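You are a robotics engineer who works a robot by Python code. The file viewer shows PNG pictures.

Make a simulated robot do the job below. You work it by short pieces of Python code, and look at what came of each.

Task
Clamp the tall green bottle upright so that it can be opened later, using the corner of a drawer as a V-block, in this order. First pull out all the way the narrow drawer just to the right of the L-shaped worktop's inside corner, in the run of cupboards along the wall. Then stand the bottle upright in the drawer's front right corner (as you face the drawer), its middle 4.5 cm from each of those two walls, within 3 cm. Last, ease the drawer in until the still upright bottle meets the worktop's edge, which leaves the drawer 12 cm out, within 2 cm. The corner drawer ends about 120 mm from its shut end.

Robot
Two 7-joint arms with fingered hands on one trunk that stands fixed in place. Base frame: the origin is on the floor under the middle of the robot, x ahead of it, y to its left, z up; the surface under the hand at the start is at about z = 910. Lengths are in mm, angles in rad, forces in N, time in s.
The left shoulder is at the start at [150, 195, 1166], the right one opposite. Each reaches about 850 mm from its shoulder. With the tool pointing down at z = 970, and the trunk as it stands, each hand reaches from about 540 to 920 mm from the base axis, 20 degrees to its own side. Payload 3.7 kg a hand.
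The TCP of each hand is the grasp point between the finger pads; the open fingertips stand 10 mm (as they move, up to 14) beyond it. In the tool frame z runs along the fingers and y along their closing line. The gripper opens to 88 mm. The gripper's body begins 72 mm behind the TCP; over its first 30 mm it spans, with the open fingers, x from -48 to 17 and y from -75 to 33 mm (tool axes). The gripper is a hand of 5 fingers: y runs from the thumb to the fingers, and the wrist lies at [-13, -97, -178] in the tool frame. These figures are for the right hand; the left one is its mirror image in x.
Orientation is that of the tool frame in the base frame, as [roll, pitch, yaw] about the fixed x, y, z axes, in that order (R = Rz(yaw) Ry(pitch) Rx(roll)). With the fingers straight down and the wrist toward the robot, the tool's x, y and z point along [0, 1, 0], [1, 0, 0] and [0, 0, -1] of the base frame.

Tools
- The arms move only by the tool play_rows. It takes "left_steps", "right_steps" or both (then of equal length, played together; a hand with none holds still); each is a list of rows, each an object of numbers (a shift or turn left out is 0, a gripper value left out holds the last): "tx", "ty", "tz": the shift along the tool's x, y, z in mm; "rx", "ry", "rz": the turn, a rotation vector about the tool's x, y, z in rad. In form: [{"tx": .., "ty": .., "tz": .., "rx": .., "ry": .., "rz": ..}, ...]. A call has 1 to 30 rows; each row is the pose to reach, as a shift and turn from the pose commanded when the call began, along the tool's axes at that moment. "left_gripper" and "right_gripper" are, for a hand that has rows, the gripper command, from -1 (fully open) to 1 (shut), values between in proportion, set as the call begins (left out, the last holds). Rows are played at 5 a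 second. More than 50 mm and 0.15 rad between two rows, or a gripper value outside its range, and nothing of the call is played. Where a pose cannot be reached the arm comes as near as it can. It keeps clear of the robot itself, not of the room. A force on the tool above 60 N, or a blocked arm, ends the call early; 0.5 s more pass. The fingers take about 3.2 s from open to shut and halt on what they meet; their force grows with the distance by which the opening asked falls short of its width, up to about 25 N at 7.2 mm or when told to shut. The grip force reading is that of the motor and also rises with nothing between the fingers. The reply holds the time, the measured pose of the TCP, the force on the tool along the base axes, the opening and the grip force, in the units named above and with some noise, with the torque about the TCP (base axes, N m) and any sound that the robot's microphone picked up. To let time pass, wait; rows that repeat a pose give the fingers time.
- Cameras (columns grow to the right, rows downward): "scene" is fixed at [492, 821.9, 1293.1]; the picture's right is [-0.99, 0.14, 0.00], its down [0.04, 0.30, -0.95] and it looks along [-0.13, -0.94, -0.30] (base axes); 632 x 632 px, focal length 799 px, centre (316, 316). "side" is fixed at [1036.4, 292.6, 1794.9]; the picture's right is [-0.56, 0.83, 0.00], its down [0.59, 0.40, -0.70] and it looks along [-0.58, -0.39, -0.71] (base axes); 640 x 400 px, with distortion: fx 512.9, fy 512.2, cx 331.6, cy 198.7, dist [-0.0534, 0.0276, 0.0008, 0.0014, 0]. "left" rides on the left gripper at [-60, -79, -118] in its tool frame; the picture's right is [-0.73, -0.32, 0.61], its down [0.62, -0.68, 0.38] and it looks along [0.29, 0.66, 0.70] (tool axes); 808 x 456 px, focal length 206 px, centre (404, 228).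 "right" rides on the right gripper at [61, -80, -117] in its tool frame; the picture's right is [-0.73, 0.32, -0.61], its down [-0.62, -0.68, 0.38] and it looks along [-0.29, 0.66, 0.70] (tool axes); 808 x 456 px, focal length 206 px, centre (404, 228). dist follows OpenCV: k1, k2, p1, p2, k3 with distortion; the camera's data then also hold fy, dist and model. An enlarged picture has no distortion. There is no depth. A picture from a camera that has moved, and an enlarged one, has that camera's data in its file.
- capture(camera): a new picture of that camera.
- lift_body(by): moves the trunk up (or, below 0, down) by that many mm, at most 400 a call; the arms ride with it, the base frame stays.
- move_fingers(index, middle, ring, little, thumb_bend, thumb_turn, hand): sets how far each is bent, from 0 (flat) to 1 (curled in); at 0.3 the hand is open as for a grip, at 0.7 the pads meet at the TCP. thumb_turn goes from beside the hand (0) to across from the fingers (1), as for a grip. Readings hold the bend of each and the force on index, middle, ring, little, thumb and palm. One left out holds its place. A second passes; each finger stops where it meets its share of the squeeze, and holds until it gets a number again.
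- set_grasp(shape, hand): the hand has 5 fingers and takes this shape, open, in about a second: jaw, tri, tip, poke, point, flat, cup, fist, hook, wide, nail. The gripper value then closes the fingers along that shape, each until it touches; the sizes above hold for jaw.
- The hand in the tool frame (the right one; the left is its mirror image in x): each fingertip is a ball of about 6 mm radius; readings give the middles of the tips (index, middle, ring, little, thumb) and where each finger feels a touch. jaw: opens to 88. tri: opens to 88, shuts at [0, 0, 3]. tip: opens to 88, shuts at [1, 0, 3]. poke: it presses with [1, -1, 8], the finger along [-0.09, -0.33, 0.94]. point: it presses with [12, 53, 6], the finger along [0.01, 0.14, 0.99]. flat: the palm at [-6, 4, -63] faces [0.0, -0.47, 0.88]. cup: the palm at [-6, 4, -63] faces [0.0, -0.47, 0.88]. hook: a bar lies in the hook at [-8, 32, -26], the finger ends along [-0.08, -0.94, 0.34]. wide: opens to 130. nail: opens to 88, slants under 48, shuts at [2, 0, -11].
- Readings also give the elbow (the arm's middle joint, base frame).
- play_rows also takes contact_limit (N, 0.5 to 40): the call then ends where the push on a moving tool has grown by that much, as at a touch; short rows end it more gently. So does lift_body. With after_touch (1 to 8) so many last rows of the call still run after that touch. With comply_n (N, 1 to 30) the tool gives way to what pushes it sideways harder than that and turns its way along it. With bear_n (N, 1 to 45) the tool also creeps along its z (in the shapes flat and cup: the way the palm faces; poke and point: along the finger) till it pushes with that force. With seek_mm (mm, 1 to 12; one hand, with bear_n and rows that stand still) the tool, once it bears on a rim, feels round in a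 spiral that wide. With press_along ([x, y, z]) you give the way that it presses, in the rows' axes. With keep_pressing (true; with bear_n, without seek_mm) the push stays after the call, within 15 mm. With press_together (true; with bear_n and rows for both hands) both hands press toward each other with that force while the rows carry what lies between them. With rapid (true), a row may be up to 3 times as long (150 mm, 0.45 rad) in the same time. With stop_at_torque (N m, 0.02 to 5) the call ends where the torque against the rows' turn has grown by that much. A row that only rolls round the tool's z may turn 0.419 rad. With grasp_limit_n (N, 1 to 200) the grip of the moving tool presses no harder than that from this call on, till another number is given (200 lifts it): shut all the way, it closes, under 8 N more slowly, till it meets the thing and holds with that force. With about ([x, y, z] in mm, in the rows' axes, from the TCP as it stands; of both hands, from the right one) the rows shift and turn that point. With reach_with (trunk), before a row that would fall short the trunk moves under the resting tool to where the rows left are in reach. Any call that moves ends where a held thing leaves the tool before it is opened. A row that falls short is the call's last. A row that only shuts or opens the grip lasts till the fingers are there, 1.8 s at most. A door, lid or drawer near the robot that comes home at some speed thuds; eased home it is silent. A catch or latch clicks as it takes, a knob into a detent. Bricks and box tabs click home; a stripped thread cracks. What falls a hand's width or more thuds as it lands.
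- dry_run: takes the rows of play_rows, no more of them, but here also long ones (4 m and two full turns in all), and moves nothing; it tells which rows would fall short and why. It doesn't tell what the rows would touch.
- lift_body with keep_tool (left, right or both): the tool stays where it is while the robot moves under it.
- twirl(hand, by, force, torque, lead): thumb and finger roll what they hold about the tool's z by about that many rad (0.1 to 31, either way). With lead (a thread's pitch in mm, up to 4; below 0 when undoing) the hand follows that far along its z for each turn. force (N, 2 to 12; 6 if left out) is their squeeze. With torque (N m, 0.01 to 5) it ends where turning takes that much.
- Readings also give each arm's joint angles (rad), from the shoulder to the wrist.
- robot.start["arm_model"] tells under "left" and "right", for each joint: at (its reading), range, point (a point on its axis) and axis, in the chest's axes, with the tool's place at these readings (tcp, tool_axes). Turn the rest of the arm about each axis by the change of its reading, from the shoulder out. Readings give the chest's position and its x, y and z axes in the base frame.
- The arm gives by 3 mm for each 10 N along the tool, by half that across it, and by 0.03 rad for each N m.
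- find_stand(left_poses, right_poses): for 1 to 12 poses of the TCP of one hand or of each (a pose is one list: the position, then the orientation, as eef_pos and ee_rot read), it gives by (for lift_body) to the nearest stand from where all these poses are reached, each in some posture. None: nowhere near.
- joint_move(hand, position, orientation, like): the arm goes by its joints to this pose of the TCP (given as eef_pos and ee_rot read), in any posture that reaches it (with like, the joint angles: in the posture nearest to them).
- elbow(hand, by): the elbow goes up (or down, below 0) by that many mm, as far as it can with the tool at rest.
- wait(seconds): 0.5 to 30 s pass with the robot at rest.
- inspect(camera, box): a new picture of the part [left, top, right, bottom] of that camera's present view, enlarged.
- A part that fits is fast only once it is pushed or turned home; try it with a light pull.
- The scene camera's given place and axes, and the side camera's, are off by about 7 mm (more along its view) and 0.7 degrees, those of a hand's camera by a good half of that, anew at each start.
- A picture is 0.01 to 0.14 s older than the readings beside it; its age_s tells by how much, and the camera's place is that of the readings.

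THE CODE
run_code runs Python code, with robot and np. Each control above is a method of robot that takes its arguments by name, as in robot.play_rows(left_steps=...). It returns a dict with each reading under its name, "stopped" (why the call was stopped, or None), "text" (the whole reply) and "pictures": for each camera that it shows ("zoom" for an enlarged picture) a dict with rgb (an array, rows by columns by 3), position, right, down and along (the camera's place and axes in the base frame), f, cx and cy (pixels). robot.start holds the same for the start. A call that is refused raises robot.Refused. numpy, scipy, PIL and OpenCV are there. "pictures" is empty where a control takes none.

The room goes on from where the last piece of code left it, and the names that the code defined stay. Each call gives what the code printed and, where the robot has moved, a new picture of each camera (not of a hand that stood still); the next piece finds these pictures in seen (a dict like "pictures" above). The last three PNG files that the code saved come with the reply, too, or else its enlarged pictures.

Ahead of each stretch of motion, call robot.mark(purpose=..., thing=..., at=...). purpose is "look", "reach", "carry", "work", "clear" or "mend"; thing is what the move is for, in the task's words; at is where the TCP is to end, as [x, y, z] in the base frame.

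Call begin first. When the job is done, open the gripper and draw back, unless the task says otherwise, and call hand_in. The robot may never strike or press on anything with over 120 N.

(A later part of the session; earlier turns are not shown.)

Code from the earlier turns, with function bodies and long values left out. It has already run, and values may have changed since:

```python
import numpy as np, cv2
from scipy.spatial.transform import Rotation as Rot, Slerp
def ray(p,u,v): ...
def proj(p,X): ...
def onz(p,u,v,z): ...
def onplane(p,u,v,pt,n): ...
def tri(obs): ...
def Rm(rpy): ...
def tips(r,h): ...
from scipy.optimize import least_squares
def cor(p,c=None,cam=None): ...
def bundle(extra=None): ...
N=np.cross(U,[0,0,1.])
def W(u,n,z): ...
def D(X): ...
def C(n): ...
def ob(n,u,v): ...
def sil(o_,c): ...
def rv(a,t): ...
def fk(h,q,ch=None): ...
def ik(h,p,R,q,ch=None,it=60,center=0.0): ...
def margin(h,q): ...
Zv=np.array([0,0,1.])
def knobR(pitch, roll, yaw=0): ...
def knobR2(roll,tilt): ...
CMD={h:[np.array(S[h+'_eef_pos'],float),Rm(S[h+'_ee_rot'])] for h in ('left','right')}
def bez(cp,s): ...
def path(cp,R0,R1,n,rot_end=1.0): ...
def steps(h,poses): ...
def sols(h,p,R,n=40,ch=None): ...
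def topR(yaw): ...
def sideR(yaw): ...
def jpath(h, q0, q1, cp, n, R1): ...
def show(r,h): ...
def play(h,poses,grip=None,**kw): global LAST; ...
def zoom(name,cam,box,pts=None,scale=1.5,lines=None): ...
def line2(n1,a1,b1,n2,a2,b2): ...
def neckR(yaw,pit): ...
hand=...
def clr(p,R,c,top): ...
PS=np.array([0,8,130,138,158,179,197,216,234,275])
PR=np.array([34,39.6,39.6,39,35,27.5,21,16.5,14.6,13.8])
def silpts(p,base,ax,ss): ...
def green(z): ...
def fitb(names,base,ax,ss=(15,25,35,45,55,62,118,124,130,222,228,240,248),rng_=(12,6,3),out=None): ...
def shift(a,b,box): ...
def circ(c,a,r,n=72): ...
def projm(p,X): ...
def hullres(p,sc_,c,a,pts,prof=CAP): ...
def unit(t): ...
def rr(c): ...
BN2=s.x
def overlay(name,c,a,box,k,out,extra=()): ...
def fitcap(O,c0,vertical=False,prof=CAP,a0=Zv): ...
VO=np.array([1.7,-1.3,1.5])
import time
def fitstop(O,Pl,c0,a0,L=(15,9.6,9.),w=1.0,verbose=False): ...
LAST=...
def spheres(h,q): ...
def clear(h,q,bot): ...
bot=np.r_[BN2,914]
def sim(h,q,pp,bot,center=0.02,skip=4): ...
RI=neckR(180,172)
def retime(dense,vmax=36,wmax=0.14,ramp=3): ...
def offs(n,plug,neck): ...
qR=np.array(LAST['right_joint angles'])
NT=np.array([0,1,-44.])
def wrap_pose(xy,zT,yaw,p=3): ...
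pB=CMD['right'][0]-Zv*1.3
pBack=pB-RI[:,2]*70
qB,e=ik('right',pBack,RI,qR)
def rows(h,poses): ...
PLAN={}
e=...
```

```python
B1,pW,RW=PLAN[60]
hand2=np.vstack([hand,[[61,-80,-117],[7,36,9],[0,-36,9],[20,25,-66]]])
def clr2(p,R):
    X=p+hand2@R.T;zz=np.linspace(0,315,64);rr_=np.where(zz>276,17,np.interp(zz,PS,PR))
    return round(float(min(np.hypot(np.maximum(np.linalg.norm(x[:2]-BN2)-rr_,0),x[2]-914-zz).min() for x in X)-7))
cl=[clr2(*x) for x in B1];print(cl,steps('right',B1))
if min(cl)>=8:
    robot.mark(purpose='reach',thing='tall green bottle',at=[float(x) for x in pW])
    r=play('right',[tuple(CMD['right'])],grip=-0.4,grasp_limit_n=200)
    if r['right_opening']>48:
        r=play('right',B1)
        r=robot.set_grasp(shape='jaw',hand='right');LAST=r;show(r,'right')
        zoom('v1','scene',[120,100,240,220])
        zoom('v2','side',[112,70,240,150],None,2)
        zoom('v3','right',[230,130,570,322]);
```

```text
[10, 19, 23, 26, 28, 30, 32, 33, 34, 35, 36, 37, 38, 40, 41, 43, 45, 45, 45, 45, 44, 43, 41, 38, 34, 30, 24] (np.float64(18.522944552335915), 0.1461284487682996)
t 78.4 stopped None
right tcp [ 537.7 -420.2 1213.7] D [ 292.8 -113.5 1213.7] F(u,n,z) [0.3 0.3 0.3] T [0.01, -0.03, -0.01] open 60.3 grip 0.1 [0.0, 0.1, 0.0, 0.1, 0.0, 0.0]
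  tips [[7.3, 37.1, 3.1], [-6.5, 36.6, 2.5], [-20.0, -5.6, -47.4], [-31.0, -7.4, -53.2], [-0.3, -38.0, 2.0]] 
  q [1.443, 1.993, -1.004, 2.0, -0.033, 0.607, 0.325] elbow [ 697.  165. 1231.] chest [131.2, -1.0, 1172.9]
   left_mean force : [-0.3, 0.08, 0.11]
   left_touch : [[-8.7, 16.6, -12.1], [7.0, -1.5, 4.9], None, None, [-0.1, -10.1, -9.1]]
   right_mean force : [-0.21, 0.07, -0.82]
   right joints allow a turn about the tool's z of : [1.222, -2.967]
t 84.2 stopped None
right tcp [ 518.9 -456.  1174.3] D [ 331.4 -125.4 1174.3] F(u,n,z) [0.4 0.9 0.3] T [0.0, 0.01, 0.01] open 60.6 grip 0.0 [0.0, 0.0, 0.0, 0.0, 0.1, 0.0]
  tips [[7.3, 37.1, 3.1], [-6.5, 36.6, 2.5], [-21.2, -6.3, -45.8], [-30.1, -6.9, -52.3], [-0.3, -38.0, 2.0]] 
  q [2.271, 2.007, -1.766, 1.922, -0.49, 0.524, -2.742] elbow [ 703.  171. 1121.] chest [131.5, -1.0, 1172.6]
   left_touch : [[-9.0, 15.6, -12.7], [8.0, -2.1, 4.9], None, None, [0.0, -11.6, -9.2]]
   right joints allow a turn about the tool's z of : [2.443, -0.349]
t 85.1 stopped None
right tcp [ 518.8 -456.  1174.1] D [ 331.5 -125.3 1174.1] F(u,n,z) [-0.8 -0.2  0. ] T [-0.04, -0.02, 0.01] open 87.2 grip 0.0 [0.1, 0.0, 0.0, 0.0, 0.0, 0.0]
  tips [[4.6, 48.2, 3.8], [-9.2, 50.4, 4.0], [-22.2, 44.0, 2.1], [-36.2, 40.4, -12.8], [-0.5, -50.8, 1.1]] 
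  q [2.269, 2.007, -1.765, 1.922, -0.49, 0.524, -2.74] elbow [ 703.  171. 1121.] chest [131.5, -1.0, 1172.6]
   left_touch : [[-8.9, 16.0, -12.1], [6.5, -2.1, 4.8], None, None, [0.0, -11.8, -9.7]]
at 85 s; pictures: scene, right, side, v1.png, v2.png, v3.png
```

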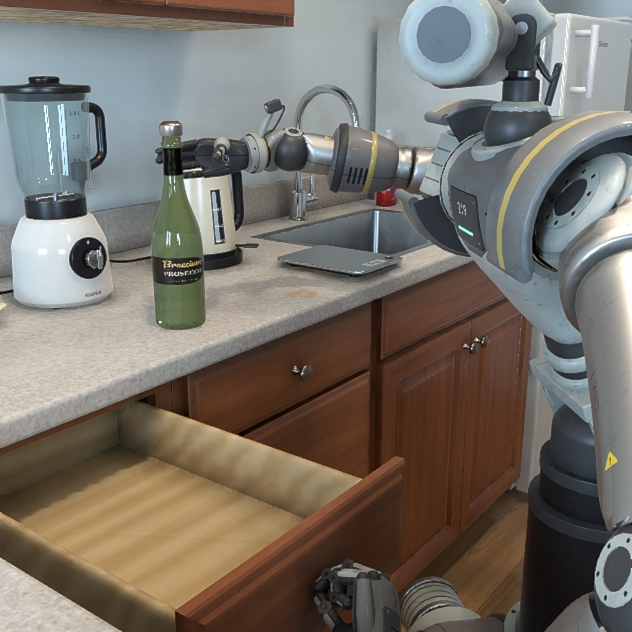

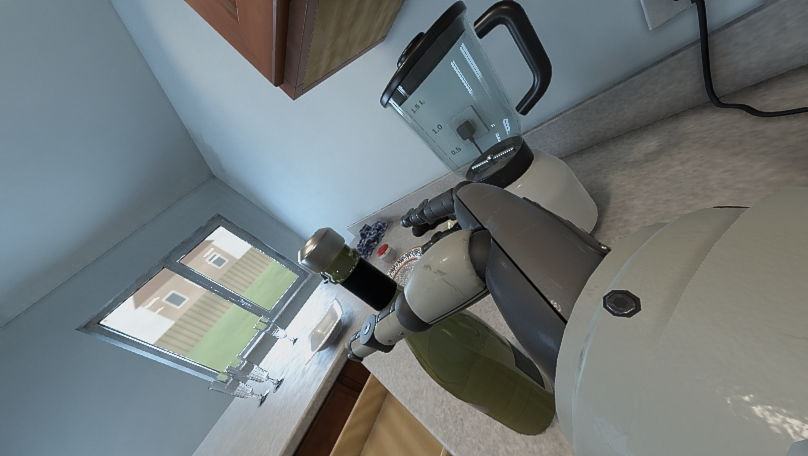

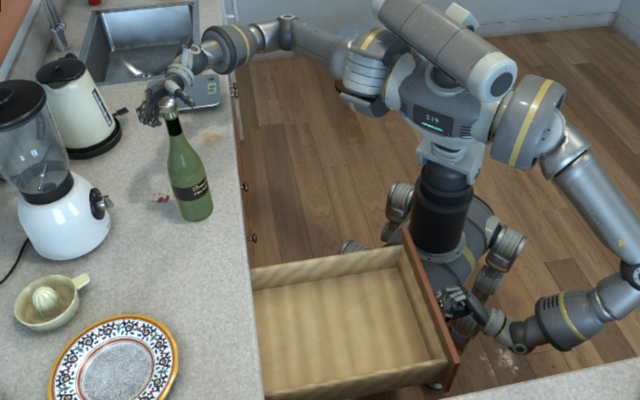

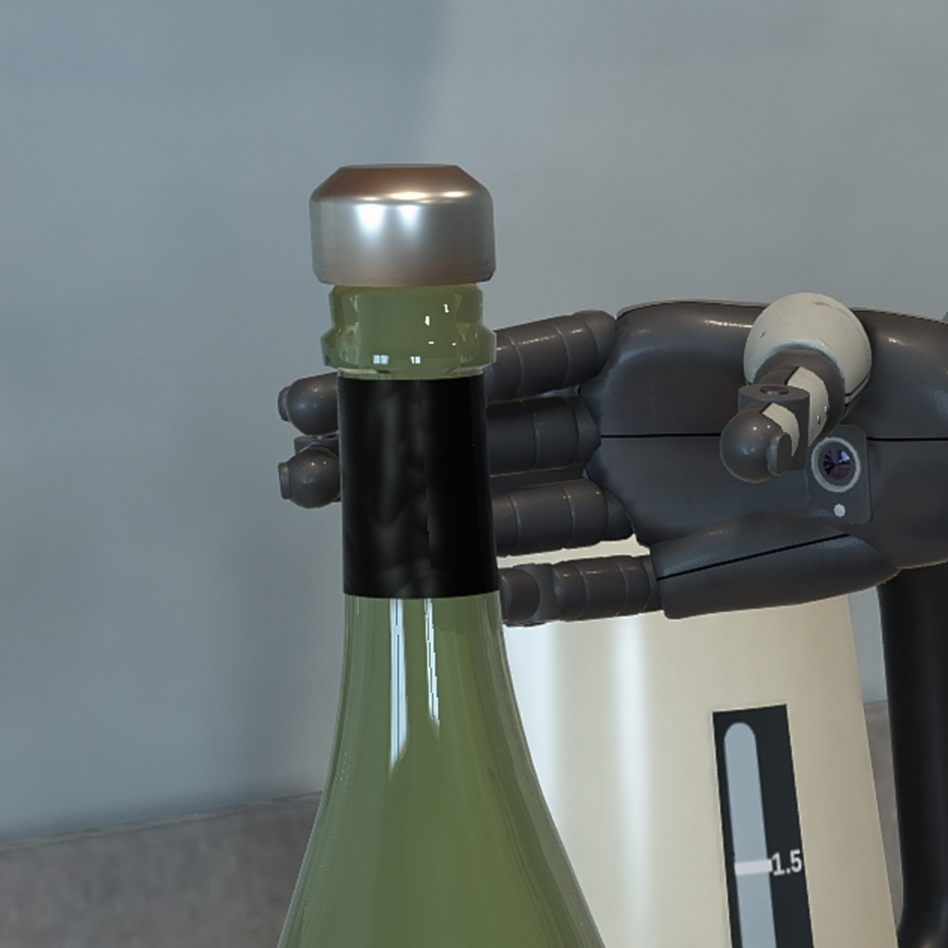

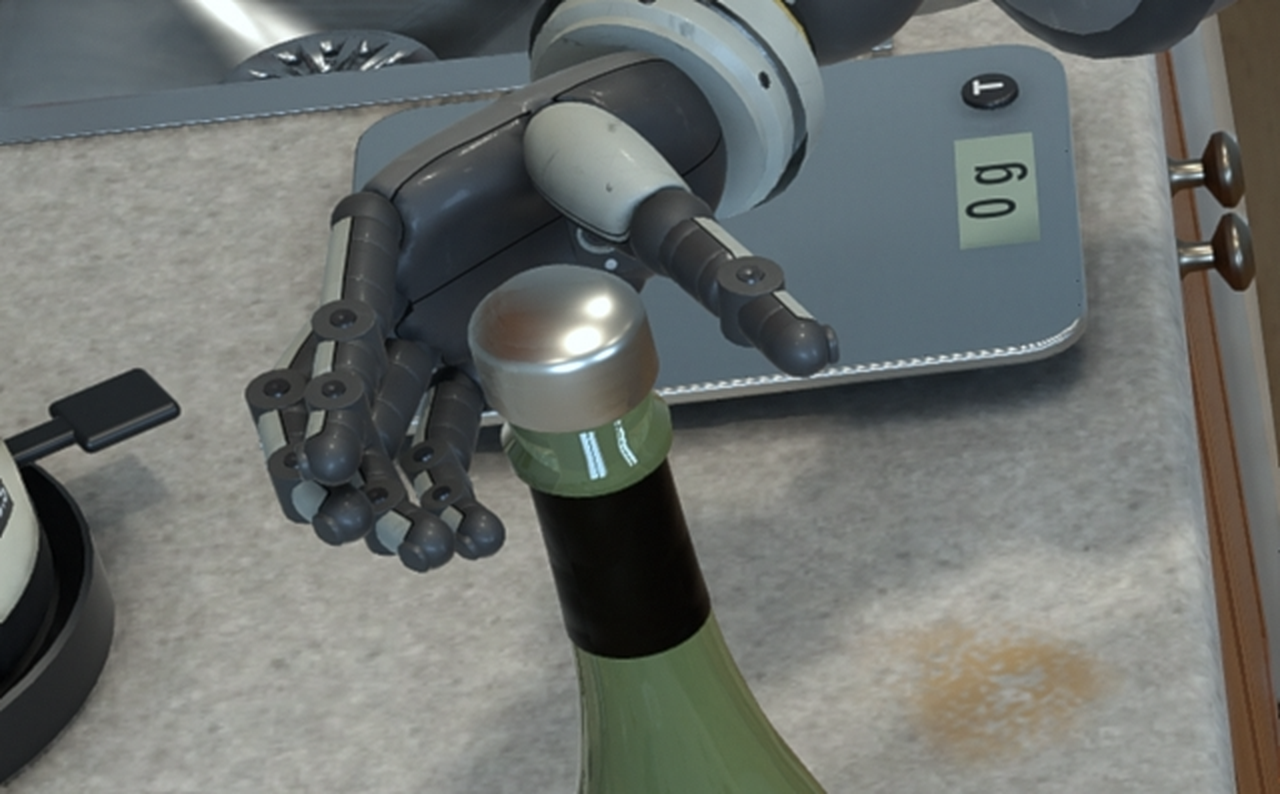

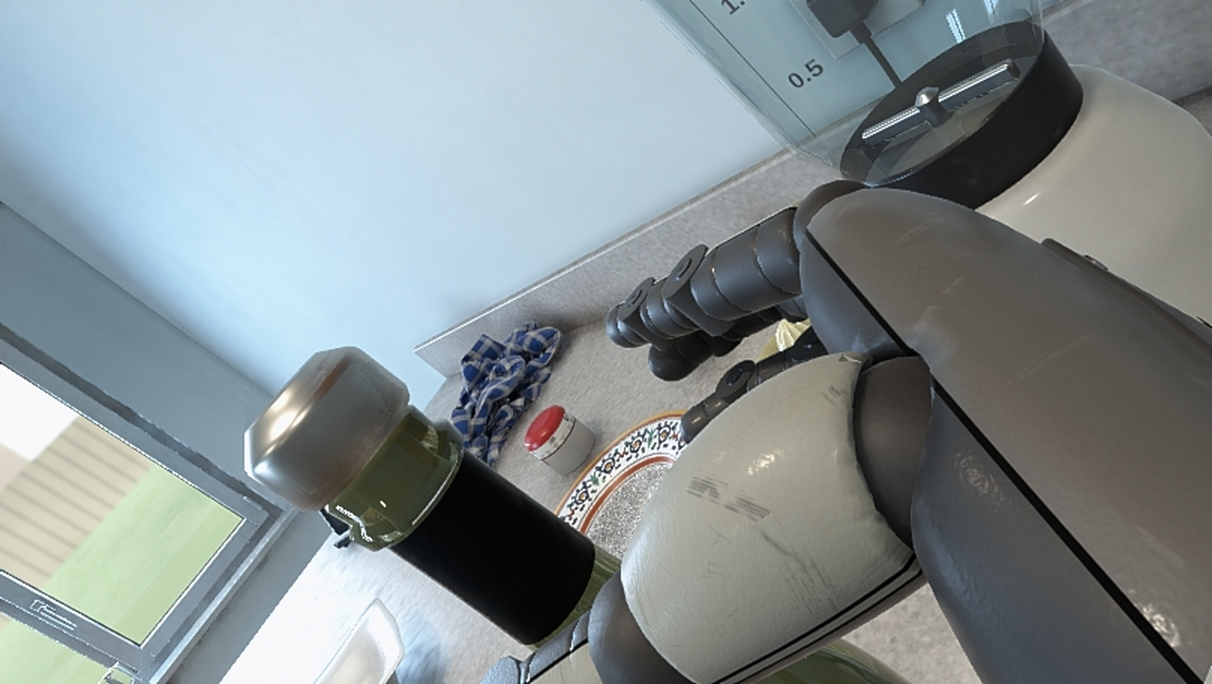

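```python
Rr=Rm(LAST['right_ee_rot']);pr=np.array(LAST['right_eef_pos'])
print(CMD['right'][0],pr,np.degrees(Rot.from_matrix(Rr@RW.T).as_rotvec()))
for nm,a,b in [('palm line',(602,436),(412,305)),('dot',(840,511),(611,264)),('index',(312,405),(331,454)),('thumb',(753,448),(807,347))]:
    X,e=tri([ob('v1',*a),ob('v2',*b)]);print(nm,X.round(1),(Rr.T@(X-pr)).round(1),e)
ed=[('v1',338,390),('v1',484,390),('v1',344,585),('v1',498,585),('v2',532,500),('v2',671,470),('v2',566,625),('v2',708,600)]
s=least_squares(lambda x:[abs(sil(ob(*e),x[:2])[0])-x[2] for e in ed],[542,-420,14]);print('neck',s.x);BN2=s.x[:2]
print('neck in tool',Rr.T@(np.r_[BN2,1171]-pr),'cap top',sil(ob('v1',400,165),BN2),'lip underside',sil(ob('v1',490,366),BN2))
```

```text
[ 518.055 -455.235 1173.449] [ 518.8 -456.  1174.1] [ 0.206  0.256 -0.1  ]
palm line [ 506.6 -519.5 1169.1] [ -8.   21.3 -60.7] [0.2, 0.2]
dot [ 458.1 -513.8 1153.7] [-24.7 -23.4 -79.3] [0.6, 0.6]
index [ 562.7 -478.5 1180.2] [ 6.5 49.2  2.2] [0.7, 0.7]
thumb [ 476.4 -429.4 1174.9] [  0.6 -50.    1.7] [0.8, 0.8]
neck [ 541.373 -420.437   14.184]
neck in tool [-0.92   1.711 42.191] cap top (np.float64(0.32476367127318895), np.float64(1228.894768832159)) lip underside (np.float64(15.134547174959636), np.float64(1191.415927948802))
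at 85 s; pictures: none, as the robot has not moved
```

```python
pW=CMD['right'][0]+RW[:,2]*90.5-Zv*1
robot.mark(purpose='reach',thing='tall green bottle',at=[float(x) for x in pW])
r=play('right',path([CMD['right'][0],pW],RW,RW,10),grip=0.1)
if max(r['right_finger forces'])<1.5:
    r=robot.move_fingers(index=0.97,middle=0.97,ring=0.97,little=0.97,thumb_bend=0.88,hand='right');LAST=r;show(r,'right');print(r['right_bend'])
time.sleep(0.8)
zoom('w1','scene',[50,100,290,340])
zoom('w2','side',[112,80,240,160],None,2)
zoom('w3','right',[300,160,580,318]);
```

```text
t 87.4 stopped None
right tcp [ 564.7 -377.6 1168.2] D [ 243.5 -102.6 1168.2] F(u,n,z) [ 0.4 -1.5  0.3] T [-0.03, 0.03, -0.02] open 39.2 grip 0.1 [0.0, 0.1, 0.0, 0.5, 0.0, 0.1]
  tips [[4.7, 26.7, 4.0], [-9.0, 24.9, 3.7], [-22.4, 26.6, 0.0], [-36.3, 27.9, -10.3], [0.2, -27.0, 2.0]] 
  q [2.136, 1.866, -1.744, 2.08, -0.572, 0.211, -2.63] elbow [ 684.  138. 1146.] chest [131.5, -1.1, 1172.6]
   left_touch : [[-9.0, 15.4, -12.2], [7.7, -1.4, 5.2], None, None, [-0.2, -10.8, -9.1]]
   right_touch : [None, None, None, [-41.6, 17.6, -52.3], None]
   right joints allow a turn about the tool's z of : [6.283, -0.175]
t 88.7 stopped None
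right tcp [ 564.4 -377.2 1168.3] D [ 243.5 -102.1 1168.3] F(u,n,z) [ 0.1 -2.2 -0.4] T [-0.17, -0.17, 0.1] open 0.1 grip 4.7 [0.1, 0.1, 0.0, 5.9, 3.0, 0.1]
  tips [[6.7, 12.6, 2.1], [-7.9, -10.6, -19.3], [-20.8, -11.9, -21.6], [-35.2, 16.6, -10.3], [4.1, 9.3, -6.2]] 
  q [2.149, 1.868, -1.752, 2.08, -0.569, 0.215, -2.644] elbow [ 688.  135. 1144.] chest [131.7, -1.3, 1172.6]
   left_mean force : [-0.1, 0.57, -0.01]
   left_touch : [[-8.8, 16.1, -12.5], [8.0, -2.7, 5.4], None, None, [-0.4, -10.9, -8.6]]
   right_mean force : [0.56, -0.97, 0.01]
   right_touch : [None, None, None, [-40.9, 16.6, -52.0], [3.9, -12.7, -50.5]]
[0.66, 0.83, 0.82, 0.61, 0.77, 1.0]
at 89 s; pictures: scene, right, side, w1.png, w2.png, w3.png
```

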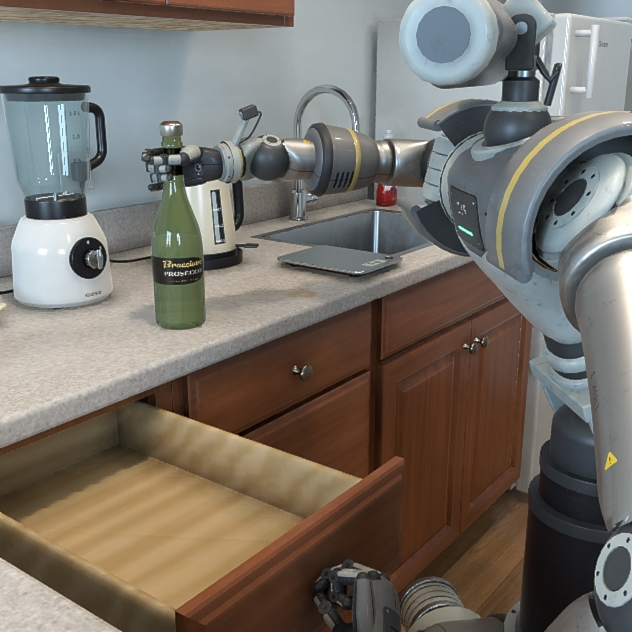

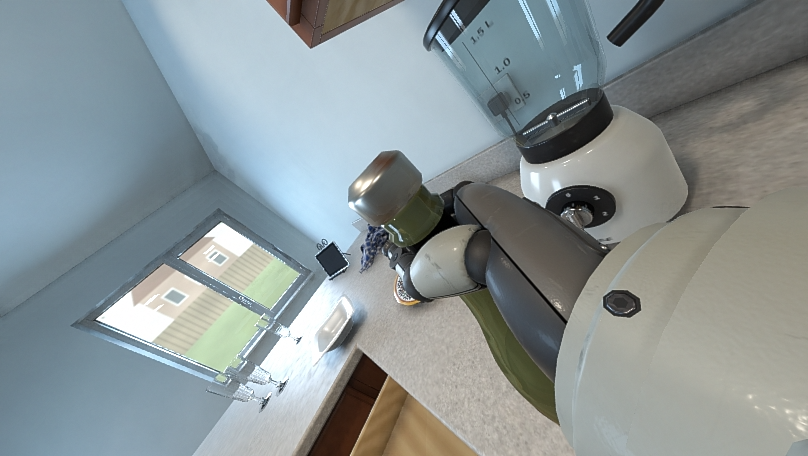

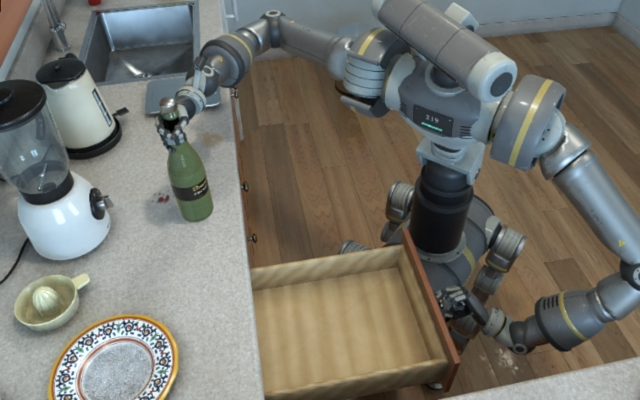

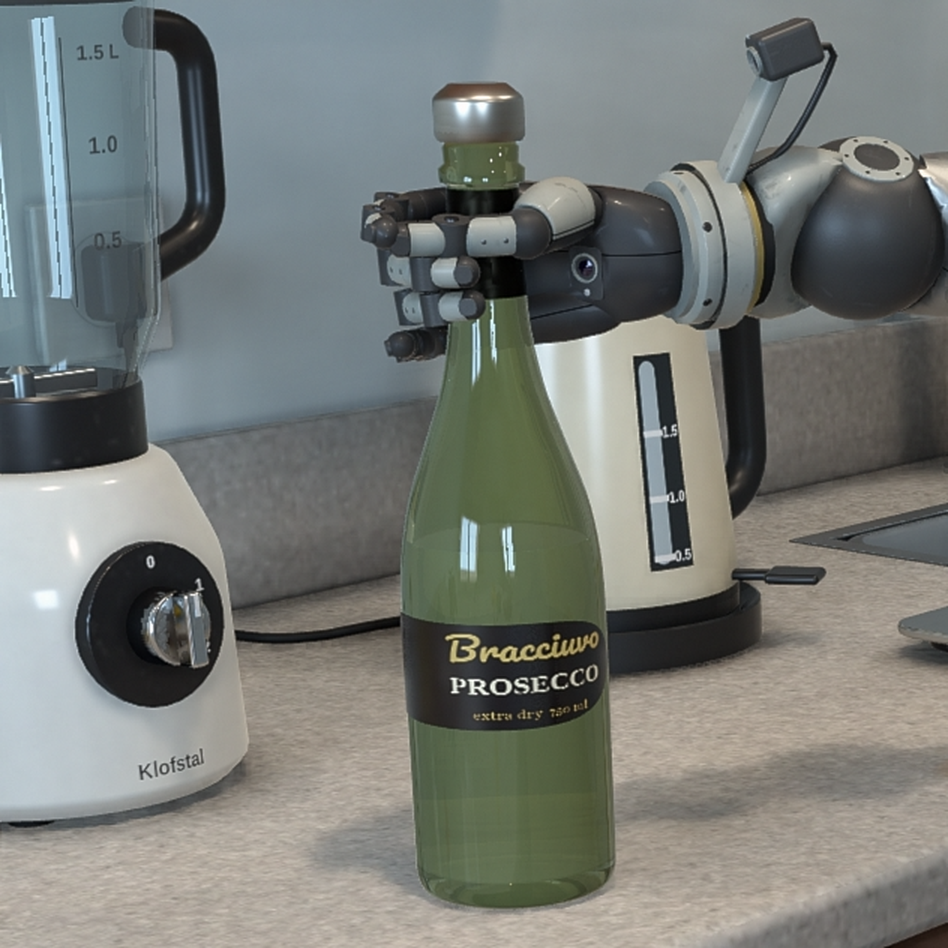

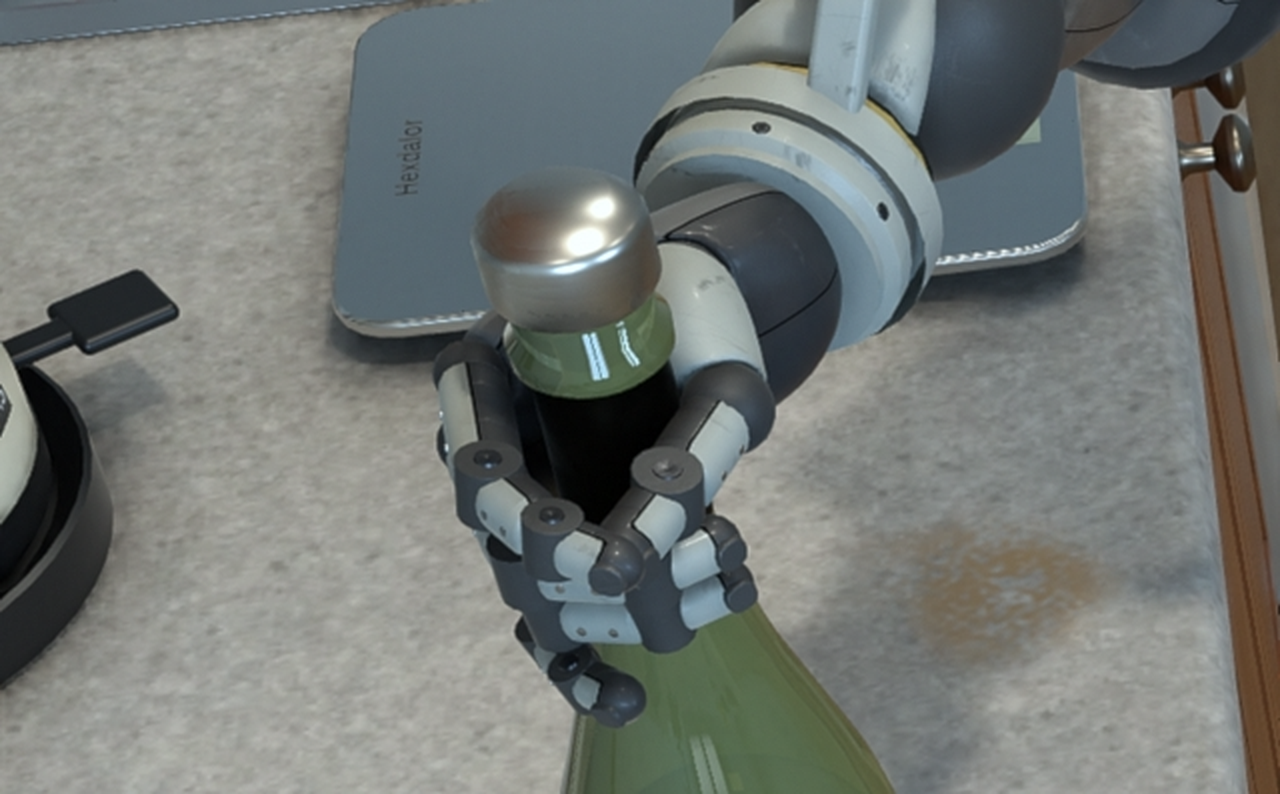

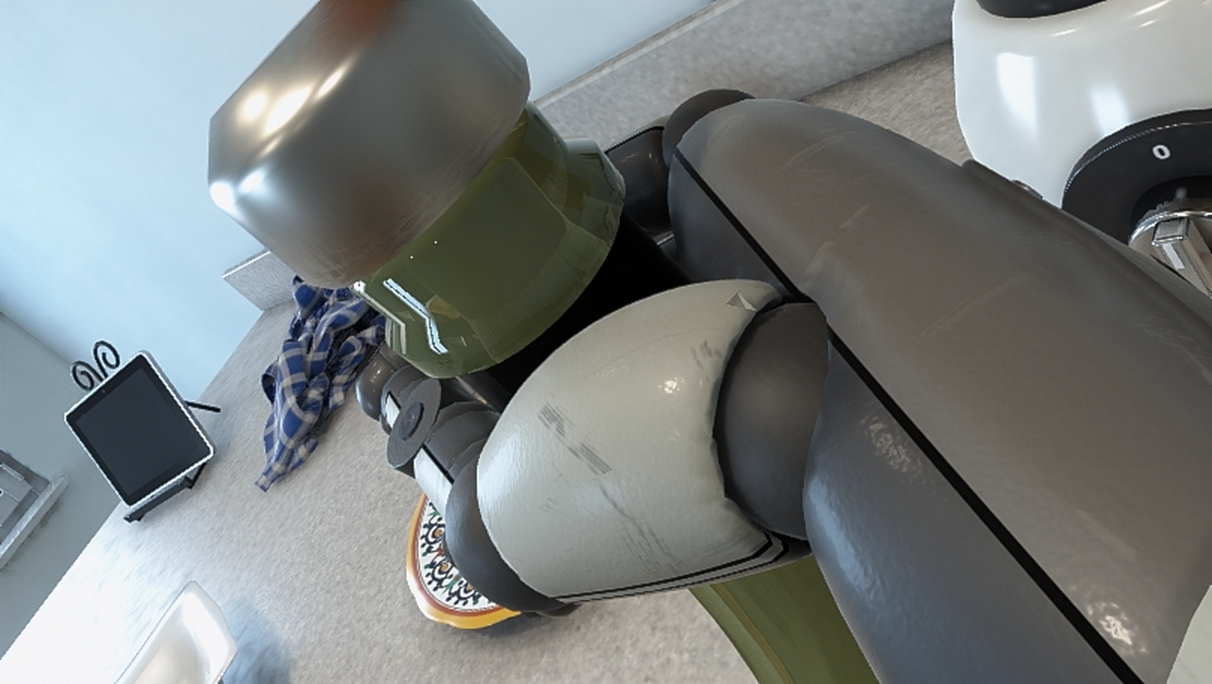

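```python
r=robot.wait(seconds=1.0);LAST=r;show(r,'right');print(r['right_bend'])
zoom('w1','scene',[50,100,290,340])
zoom('w2','side',[112,80,240,160],None,2);
```

```text
t 89.7 stopped None
right tcp [ 564.4 -378.1 1168.1] D [ 244.1 -102.7 1168.1] F(u,n,z) [-1.3 -2.8 -0.7] T [-0.03, -0.53, 0.09] open 0.1 grip 18.9 [0.0, 0.0, 22.3, 2.9, 13.0, 0.0]
  tips [[7.8, 14.2, 0.8], [-9.2, -14.0, -33.0], [-20.1, -17.2, -39.4], [-35.2, 16.6, -10.3], [4.5, 9.9, -6.5]] 
  q [2.173, 1.866, -1.775, 2.079, -0.557, 0.213, -2.662] elbow [ 685.  135. 1141.] chest [131.9, -1.3, 1172.5]
   left_mean force : [-0.56, 0.55, 0.09]
   left_touch : [[-9.4, 15.9, -11.9], [8.1, -2.2, 5.7], None, None, [-0.5, -11.0, -9.1]]
   right_mean force : [2.33, -1.3, -0.01]
   right_touch : [None, None, [-25.1, 13.9, -45.7], [-41.0, 15.7, -53.1], [5.1, -14.1, -52.4]]
[0.65, 0.91, 0.92, 0.62, 0.79, 1.0]
at 90 s; pictures: scene, side, w1.png, w2.png
```

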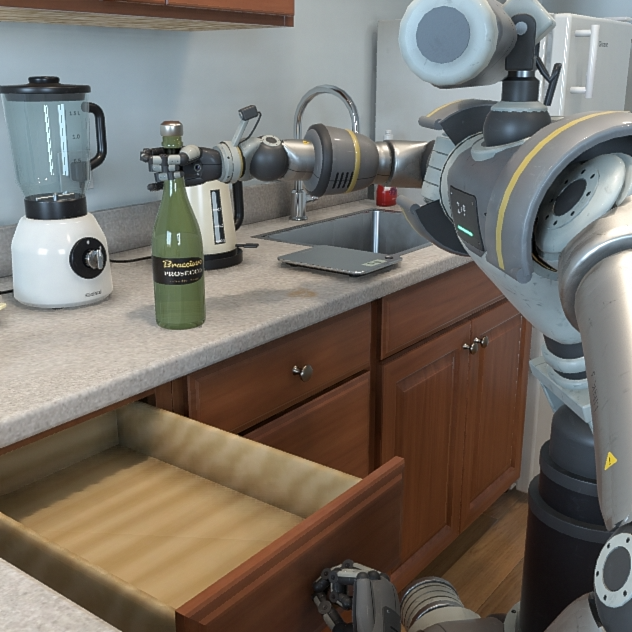

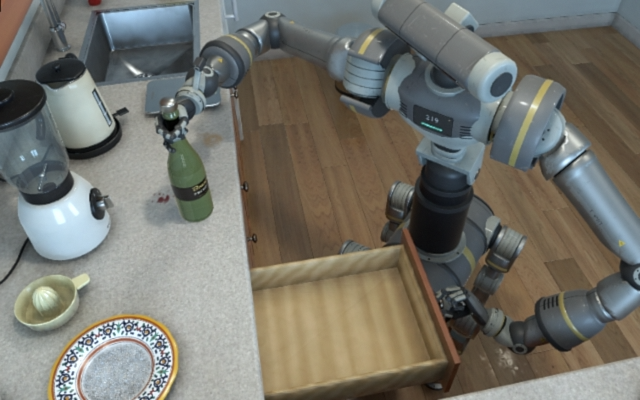

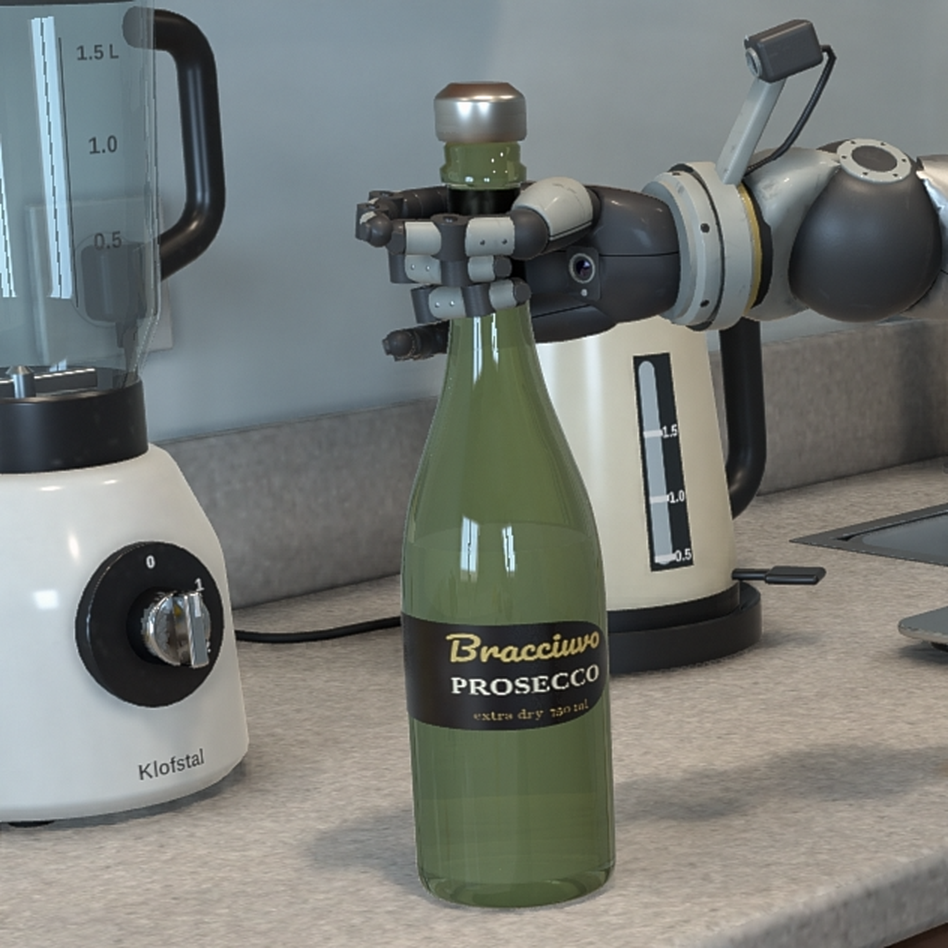

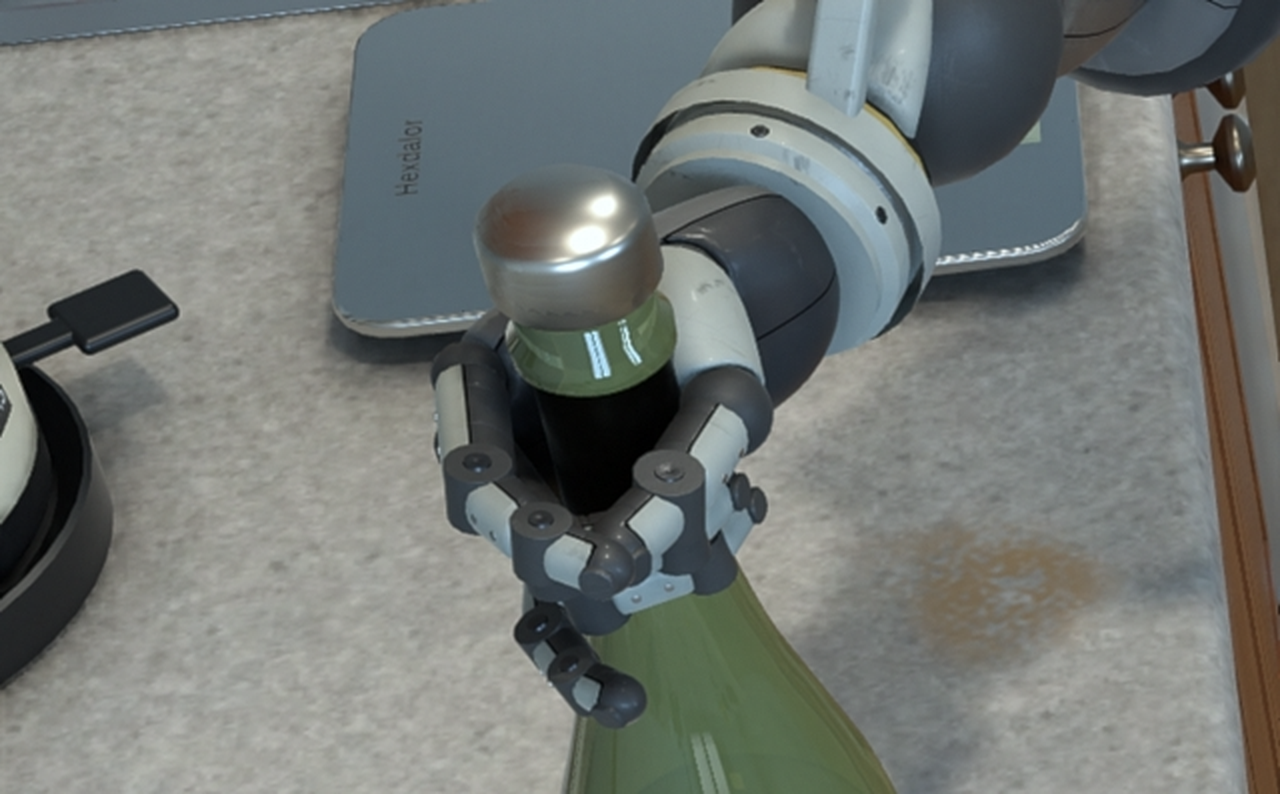

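```python
r=robot.move_fingers(thumb_bend=0.33,index=0.84,middle=0.89,ring=0.89,little=0.52,hand='right');LAST=r;show(r,'right');print(r['right_bend'])
p0=CMD['right'][0].copy();dv=RW[:,2]*4+RW[:,1]*1.5
r=play('right',[(p0+dv*a,RW) for a in (.3,.75,1)]);print(r['right_bend'])
zoom('w1','scene',[50,100,290,340])
zoom('w2','side',[112,80,240,160],None,2)
zoom('w3','right',[300,160,580,318]);
```

```text
t 90.9 stopped None
right tcp [ 564.2 -378.3 1167.3] D [ 244.4 -102.7 1167.3] F(u,n,z) [-1.6 -0.8  1.1] T [-0.05, -0.04, 0.07] open 21.9 grip 2.1 [0.0, 0.0, 3.9, 0.0, 0.8, 0.0]
  tips [[3.7, -11.7, -14.8], [-9.1, -11.9, -30.7], [-20.2, -20.9, -39.6], [-35.4, 27.1, -10.1], [-5.6, -42.9, 3.4]] 
  q [2.142, 1.866, -1.747, 2.079, -0.571, 0.215, -2.637] elbow [ 681.  137. 1148.] chest [131.6, -1.0, 1172.6]
   left_mean force : [-0.18, 0.17, 0.05]
   left_touch : [[-8.9, 15.8, -11.8], [7.4, -2.2, 4.5], None, None, [0.5, -11.9, -8.5]]
   right_mean force : [1.56, -0.86, 0.23]
   right_touch : [None, None, [-25.5, 11.1, -46.1], None, [6.7, -15.1, -59.0]]
[0.82, 0.89, 0.92, 0.53, 0.33, 1.0]
t 91.4 stopped stopped in row 2 (right hand): the held thing left the tool; the commanded pose is now the measured one
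right tcp [ 563.8 -378.6 1166.7] D [ 244.9 -102.7 1166.7] F(u,n,z) [-0.4 -0.8  0.8] T [-0.03, 0.0, 0.04] open 22.6 grip 0.2 [0.3, 0.0, 0.3, 0.3, 0.0, 0.0]
  tips [[3.1, -12.7, -20.4], [-9.1, -11.9, -30.7], [-19.5, -13.3, -27.9], [-35.4, 27.1, -10.1], [-3.9, -41.2, 1.8]] 
  q [2.145, 1.864, -1.754, 2.079, -0.569, 0.213, -2.641] elbow [ 681.  137. 1148.] chest [131.5, -1.1, 1172.6]
   left_touch : [[-8.7, 15.2, -12.5], [8.2, -2.4, 4.6], None, None, [-0.1, -11.3, -8.7]]
   right_touch : [None, None, [-26.3, 14.7, -45.8], [-40.6, 16.5, -52.1], None]
   right joints allow a turn about the tool's z of : [6.283, -0.175]
   stopped in row 2 (right hand) : the held thing left the tool; the commanded pose is now the measured one
[0.84, 0.89, 0.86, 0.53, 0.34, 1.0]
at 91 s; pictures: scene, right, side, w1.png, w2.png, w3.png
```

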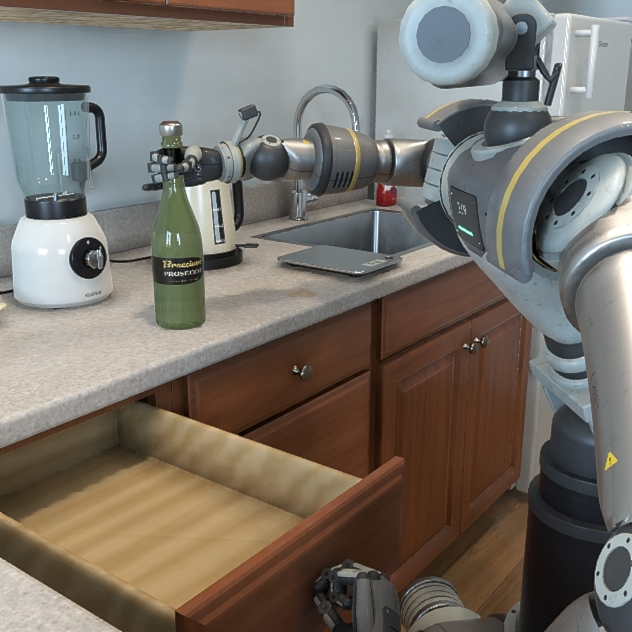

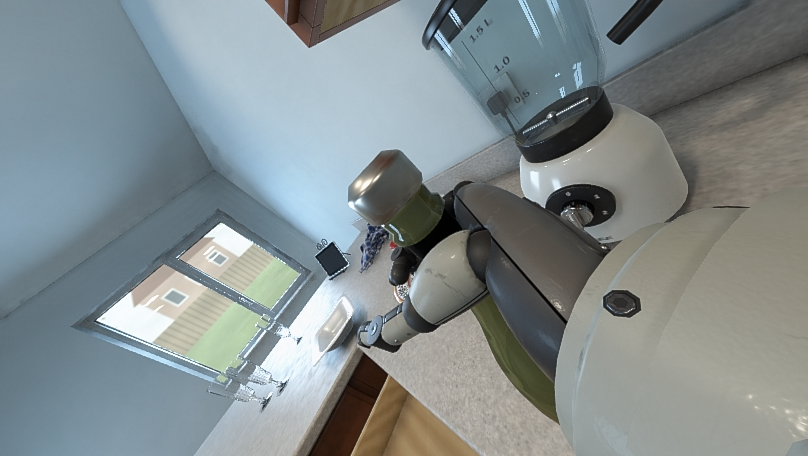

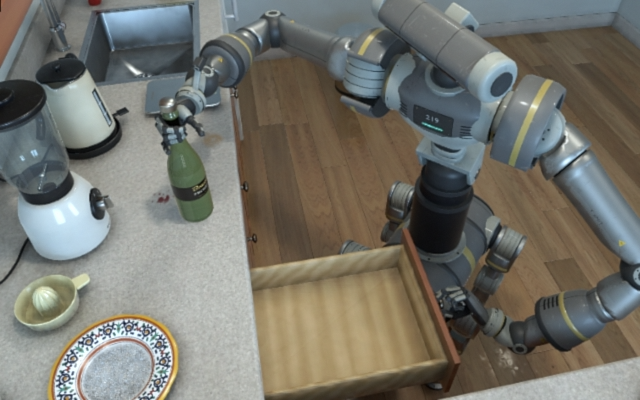

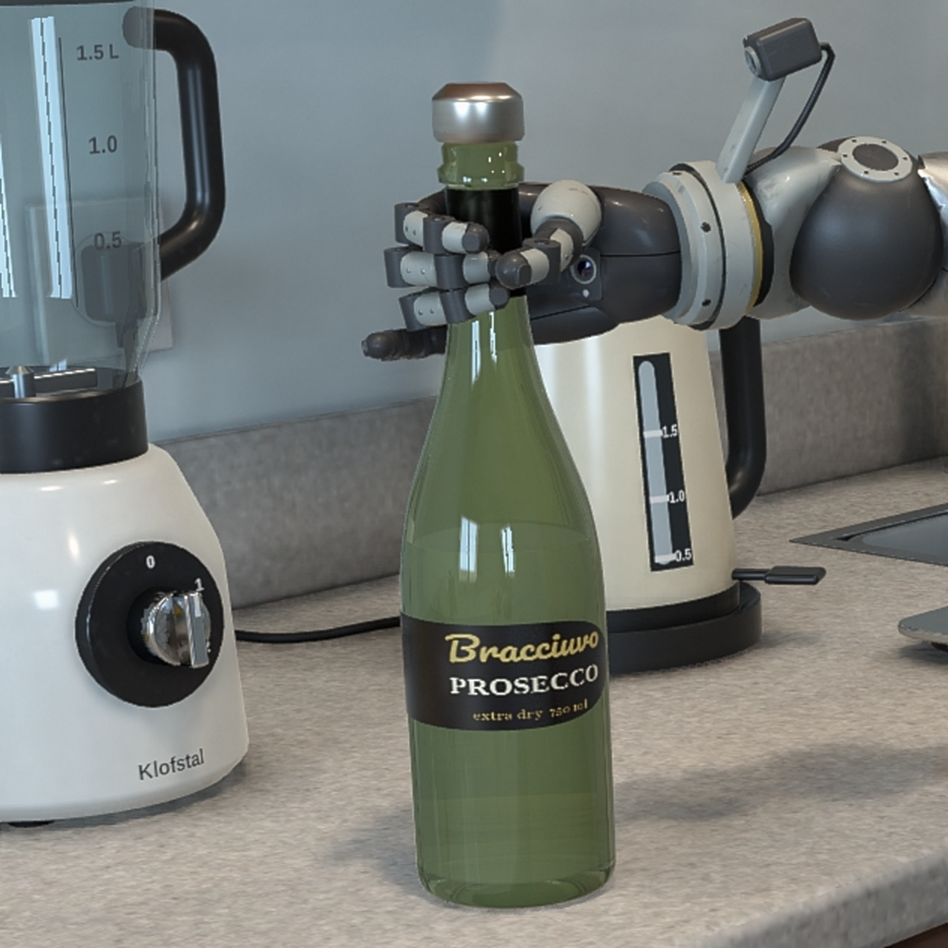

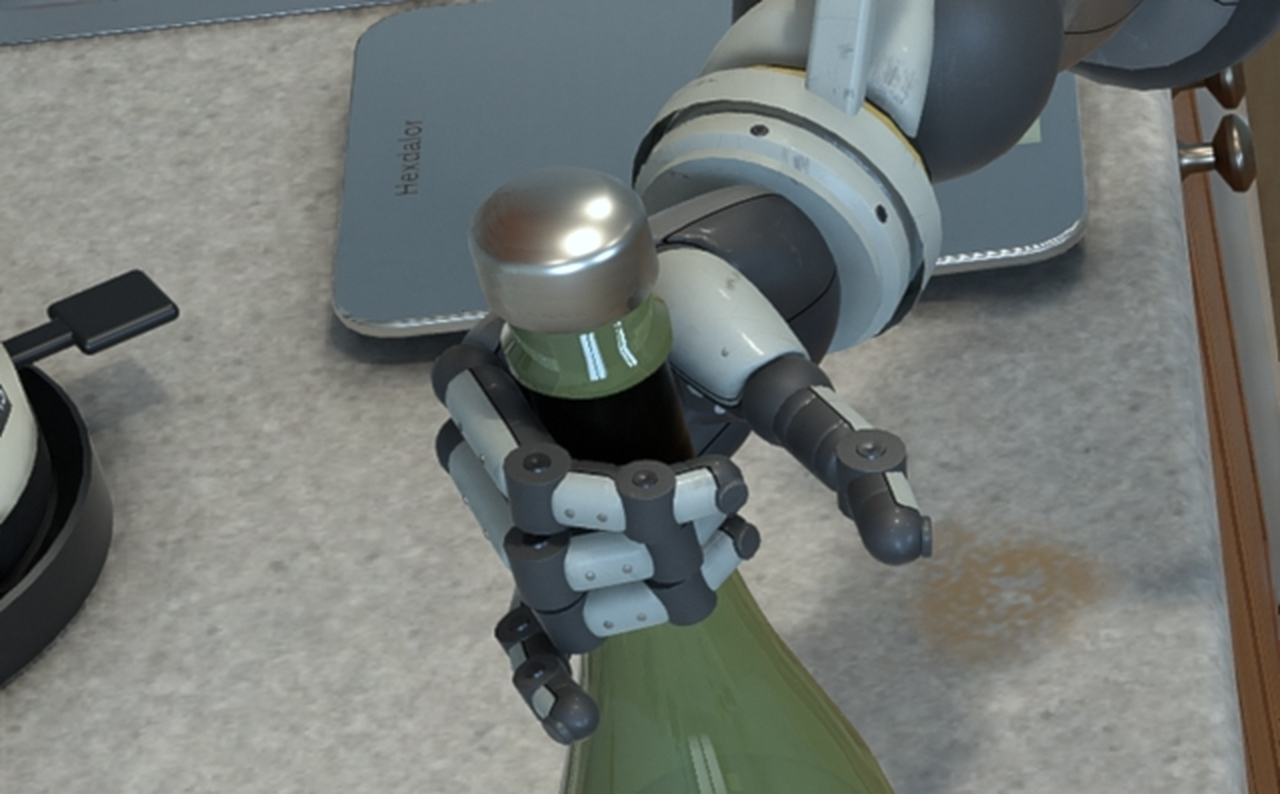

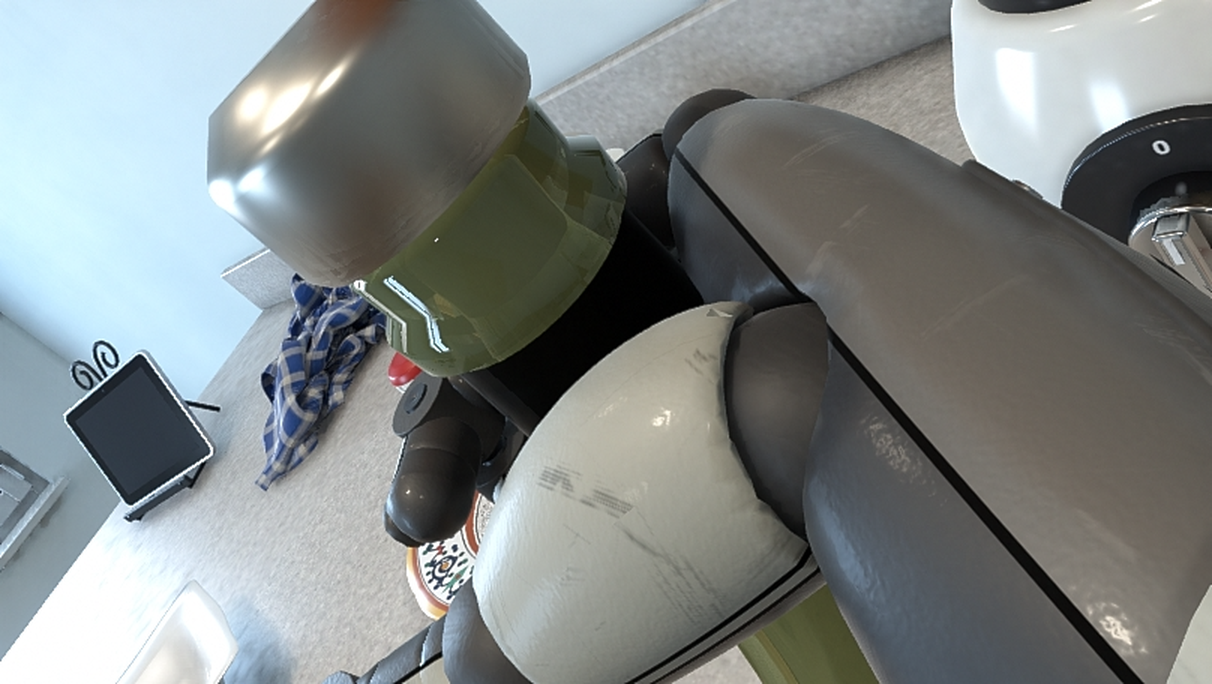

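```python
r=robot.move_fingers(index=1.0,middle=1.0,ring=1.0,little=0.38,hand='right');LAST=r;show(r,'right');print(r['right_bend'])
r=robot.wait(seconds=0.6);LAST=r;show(r,'right');print(r['right_bend'])
zoom('w1','scene',[50,100,290,340])
zoom('w2','side',[112,80,240,160],None,2)
zoom('w3','right',[300,160,580,318]);
```

```text
t 92.7 stopped None
right tcp [ 563.9 -377.4 1167.3] D [ 244.  -101.9 1167.3] F(u,n,z) [-1.5 -0.5  3.1] T [-0.13, -0.03, 0.01] open 33.2 grip 13.1 [0.0, 9.0, 4.5, 0.0, 3.6, 8.5]
  tips [[2.6, -12.9, -36.1], [-7.8, -14.4, -41.7], [-20.4, -21.5, -43.9], [-37.0, 38.9, -12.5], [-9.7, -37.8, 1.9]] 
  q [2.135, 1.864, -1.745, 2.08, -0.576, 0.208, -2.634] elbow [ 685.  140. 1146.] chest [131.4, -0.9, 1172.7]
   left_mean force : [-0.4, -0.29, -0.03]
   left_touch : [[-9.8, 15.6, -11.7], [6.9, -2.4, 5.3], None, None, [0.9, -11.3, -9.0]]
   right_mean force : [1.23, 0.46, 0.71]
   right_touch : [None, [-9.4, -12.3, -45.5], [-24.3, 12.0, -50.5], None, [5.5, -17.6, -59.3]]
[0.93, 0.96, 0.95, 0.42, 0.33, 1.0]
t 93.3 stopped None
right tcp [ 563.9 -377.6 1167.2] D [ 244.1 -102.  1167.2] F(u,n,z) [-1.2 -0.1  2. ] T [-0.23, 0.01, -0.06] open 37.0 grip 15.6 [6.2, 8.2, 4.0, 0.0, 0.9, 12.6]
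  tips [[4.1, -11.0, -40.4], [-7.6, -16.6, -42.6], [-19.7, -21.4, -45.3], [-37.2, 41.5, -11.0], [-18.2, -36.0, -0.2]] 
  q [2.133, 1.864, -1.742, 2.08, -0.578, 0.209, -2.634] elbow [ 685.  140. 1146.] chest [131.4, -0.9, 1172.7]
   left_mean force : [0.2, 0.04, -0.2]
   left_touch : [[-9.0, 15.5, -11.7], [7.5, -1.8, 4.2], None, None, [0.3, -10.9, -9.5]]
   right_mean force : [0.88, 0.72, 1.96]
   right_touch : [[3.4, -8.4, -43.5], [-9.2, -12.2, -45.3], [-24.9, 11.8, -49.9], None, [4.2, -17.2, -59.5]]
[0.94, 0.96, 0.95, 0.39, 0.38, 1.0]
at 93 s; pictures: scene, right, side, w1.png, w2.png, w3.png
```

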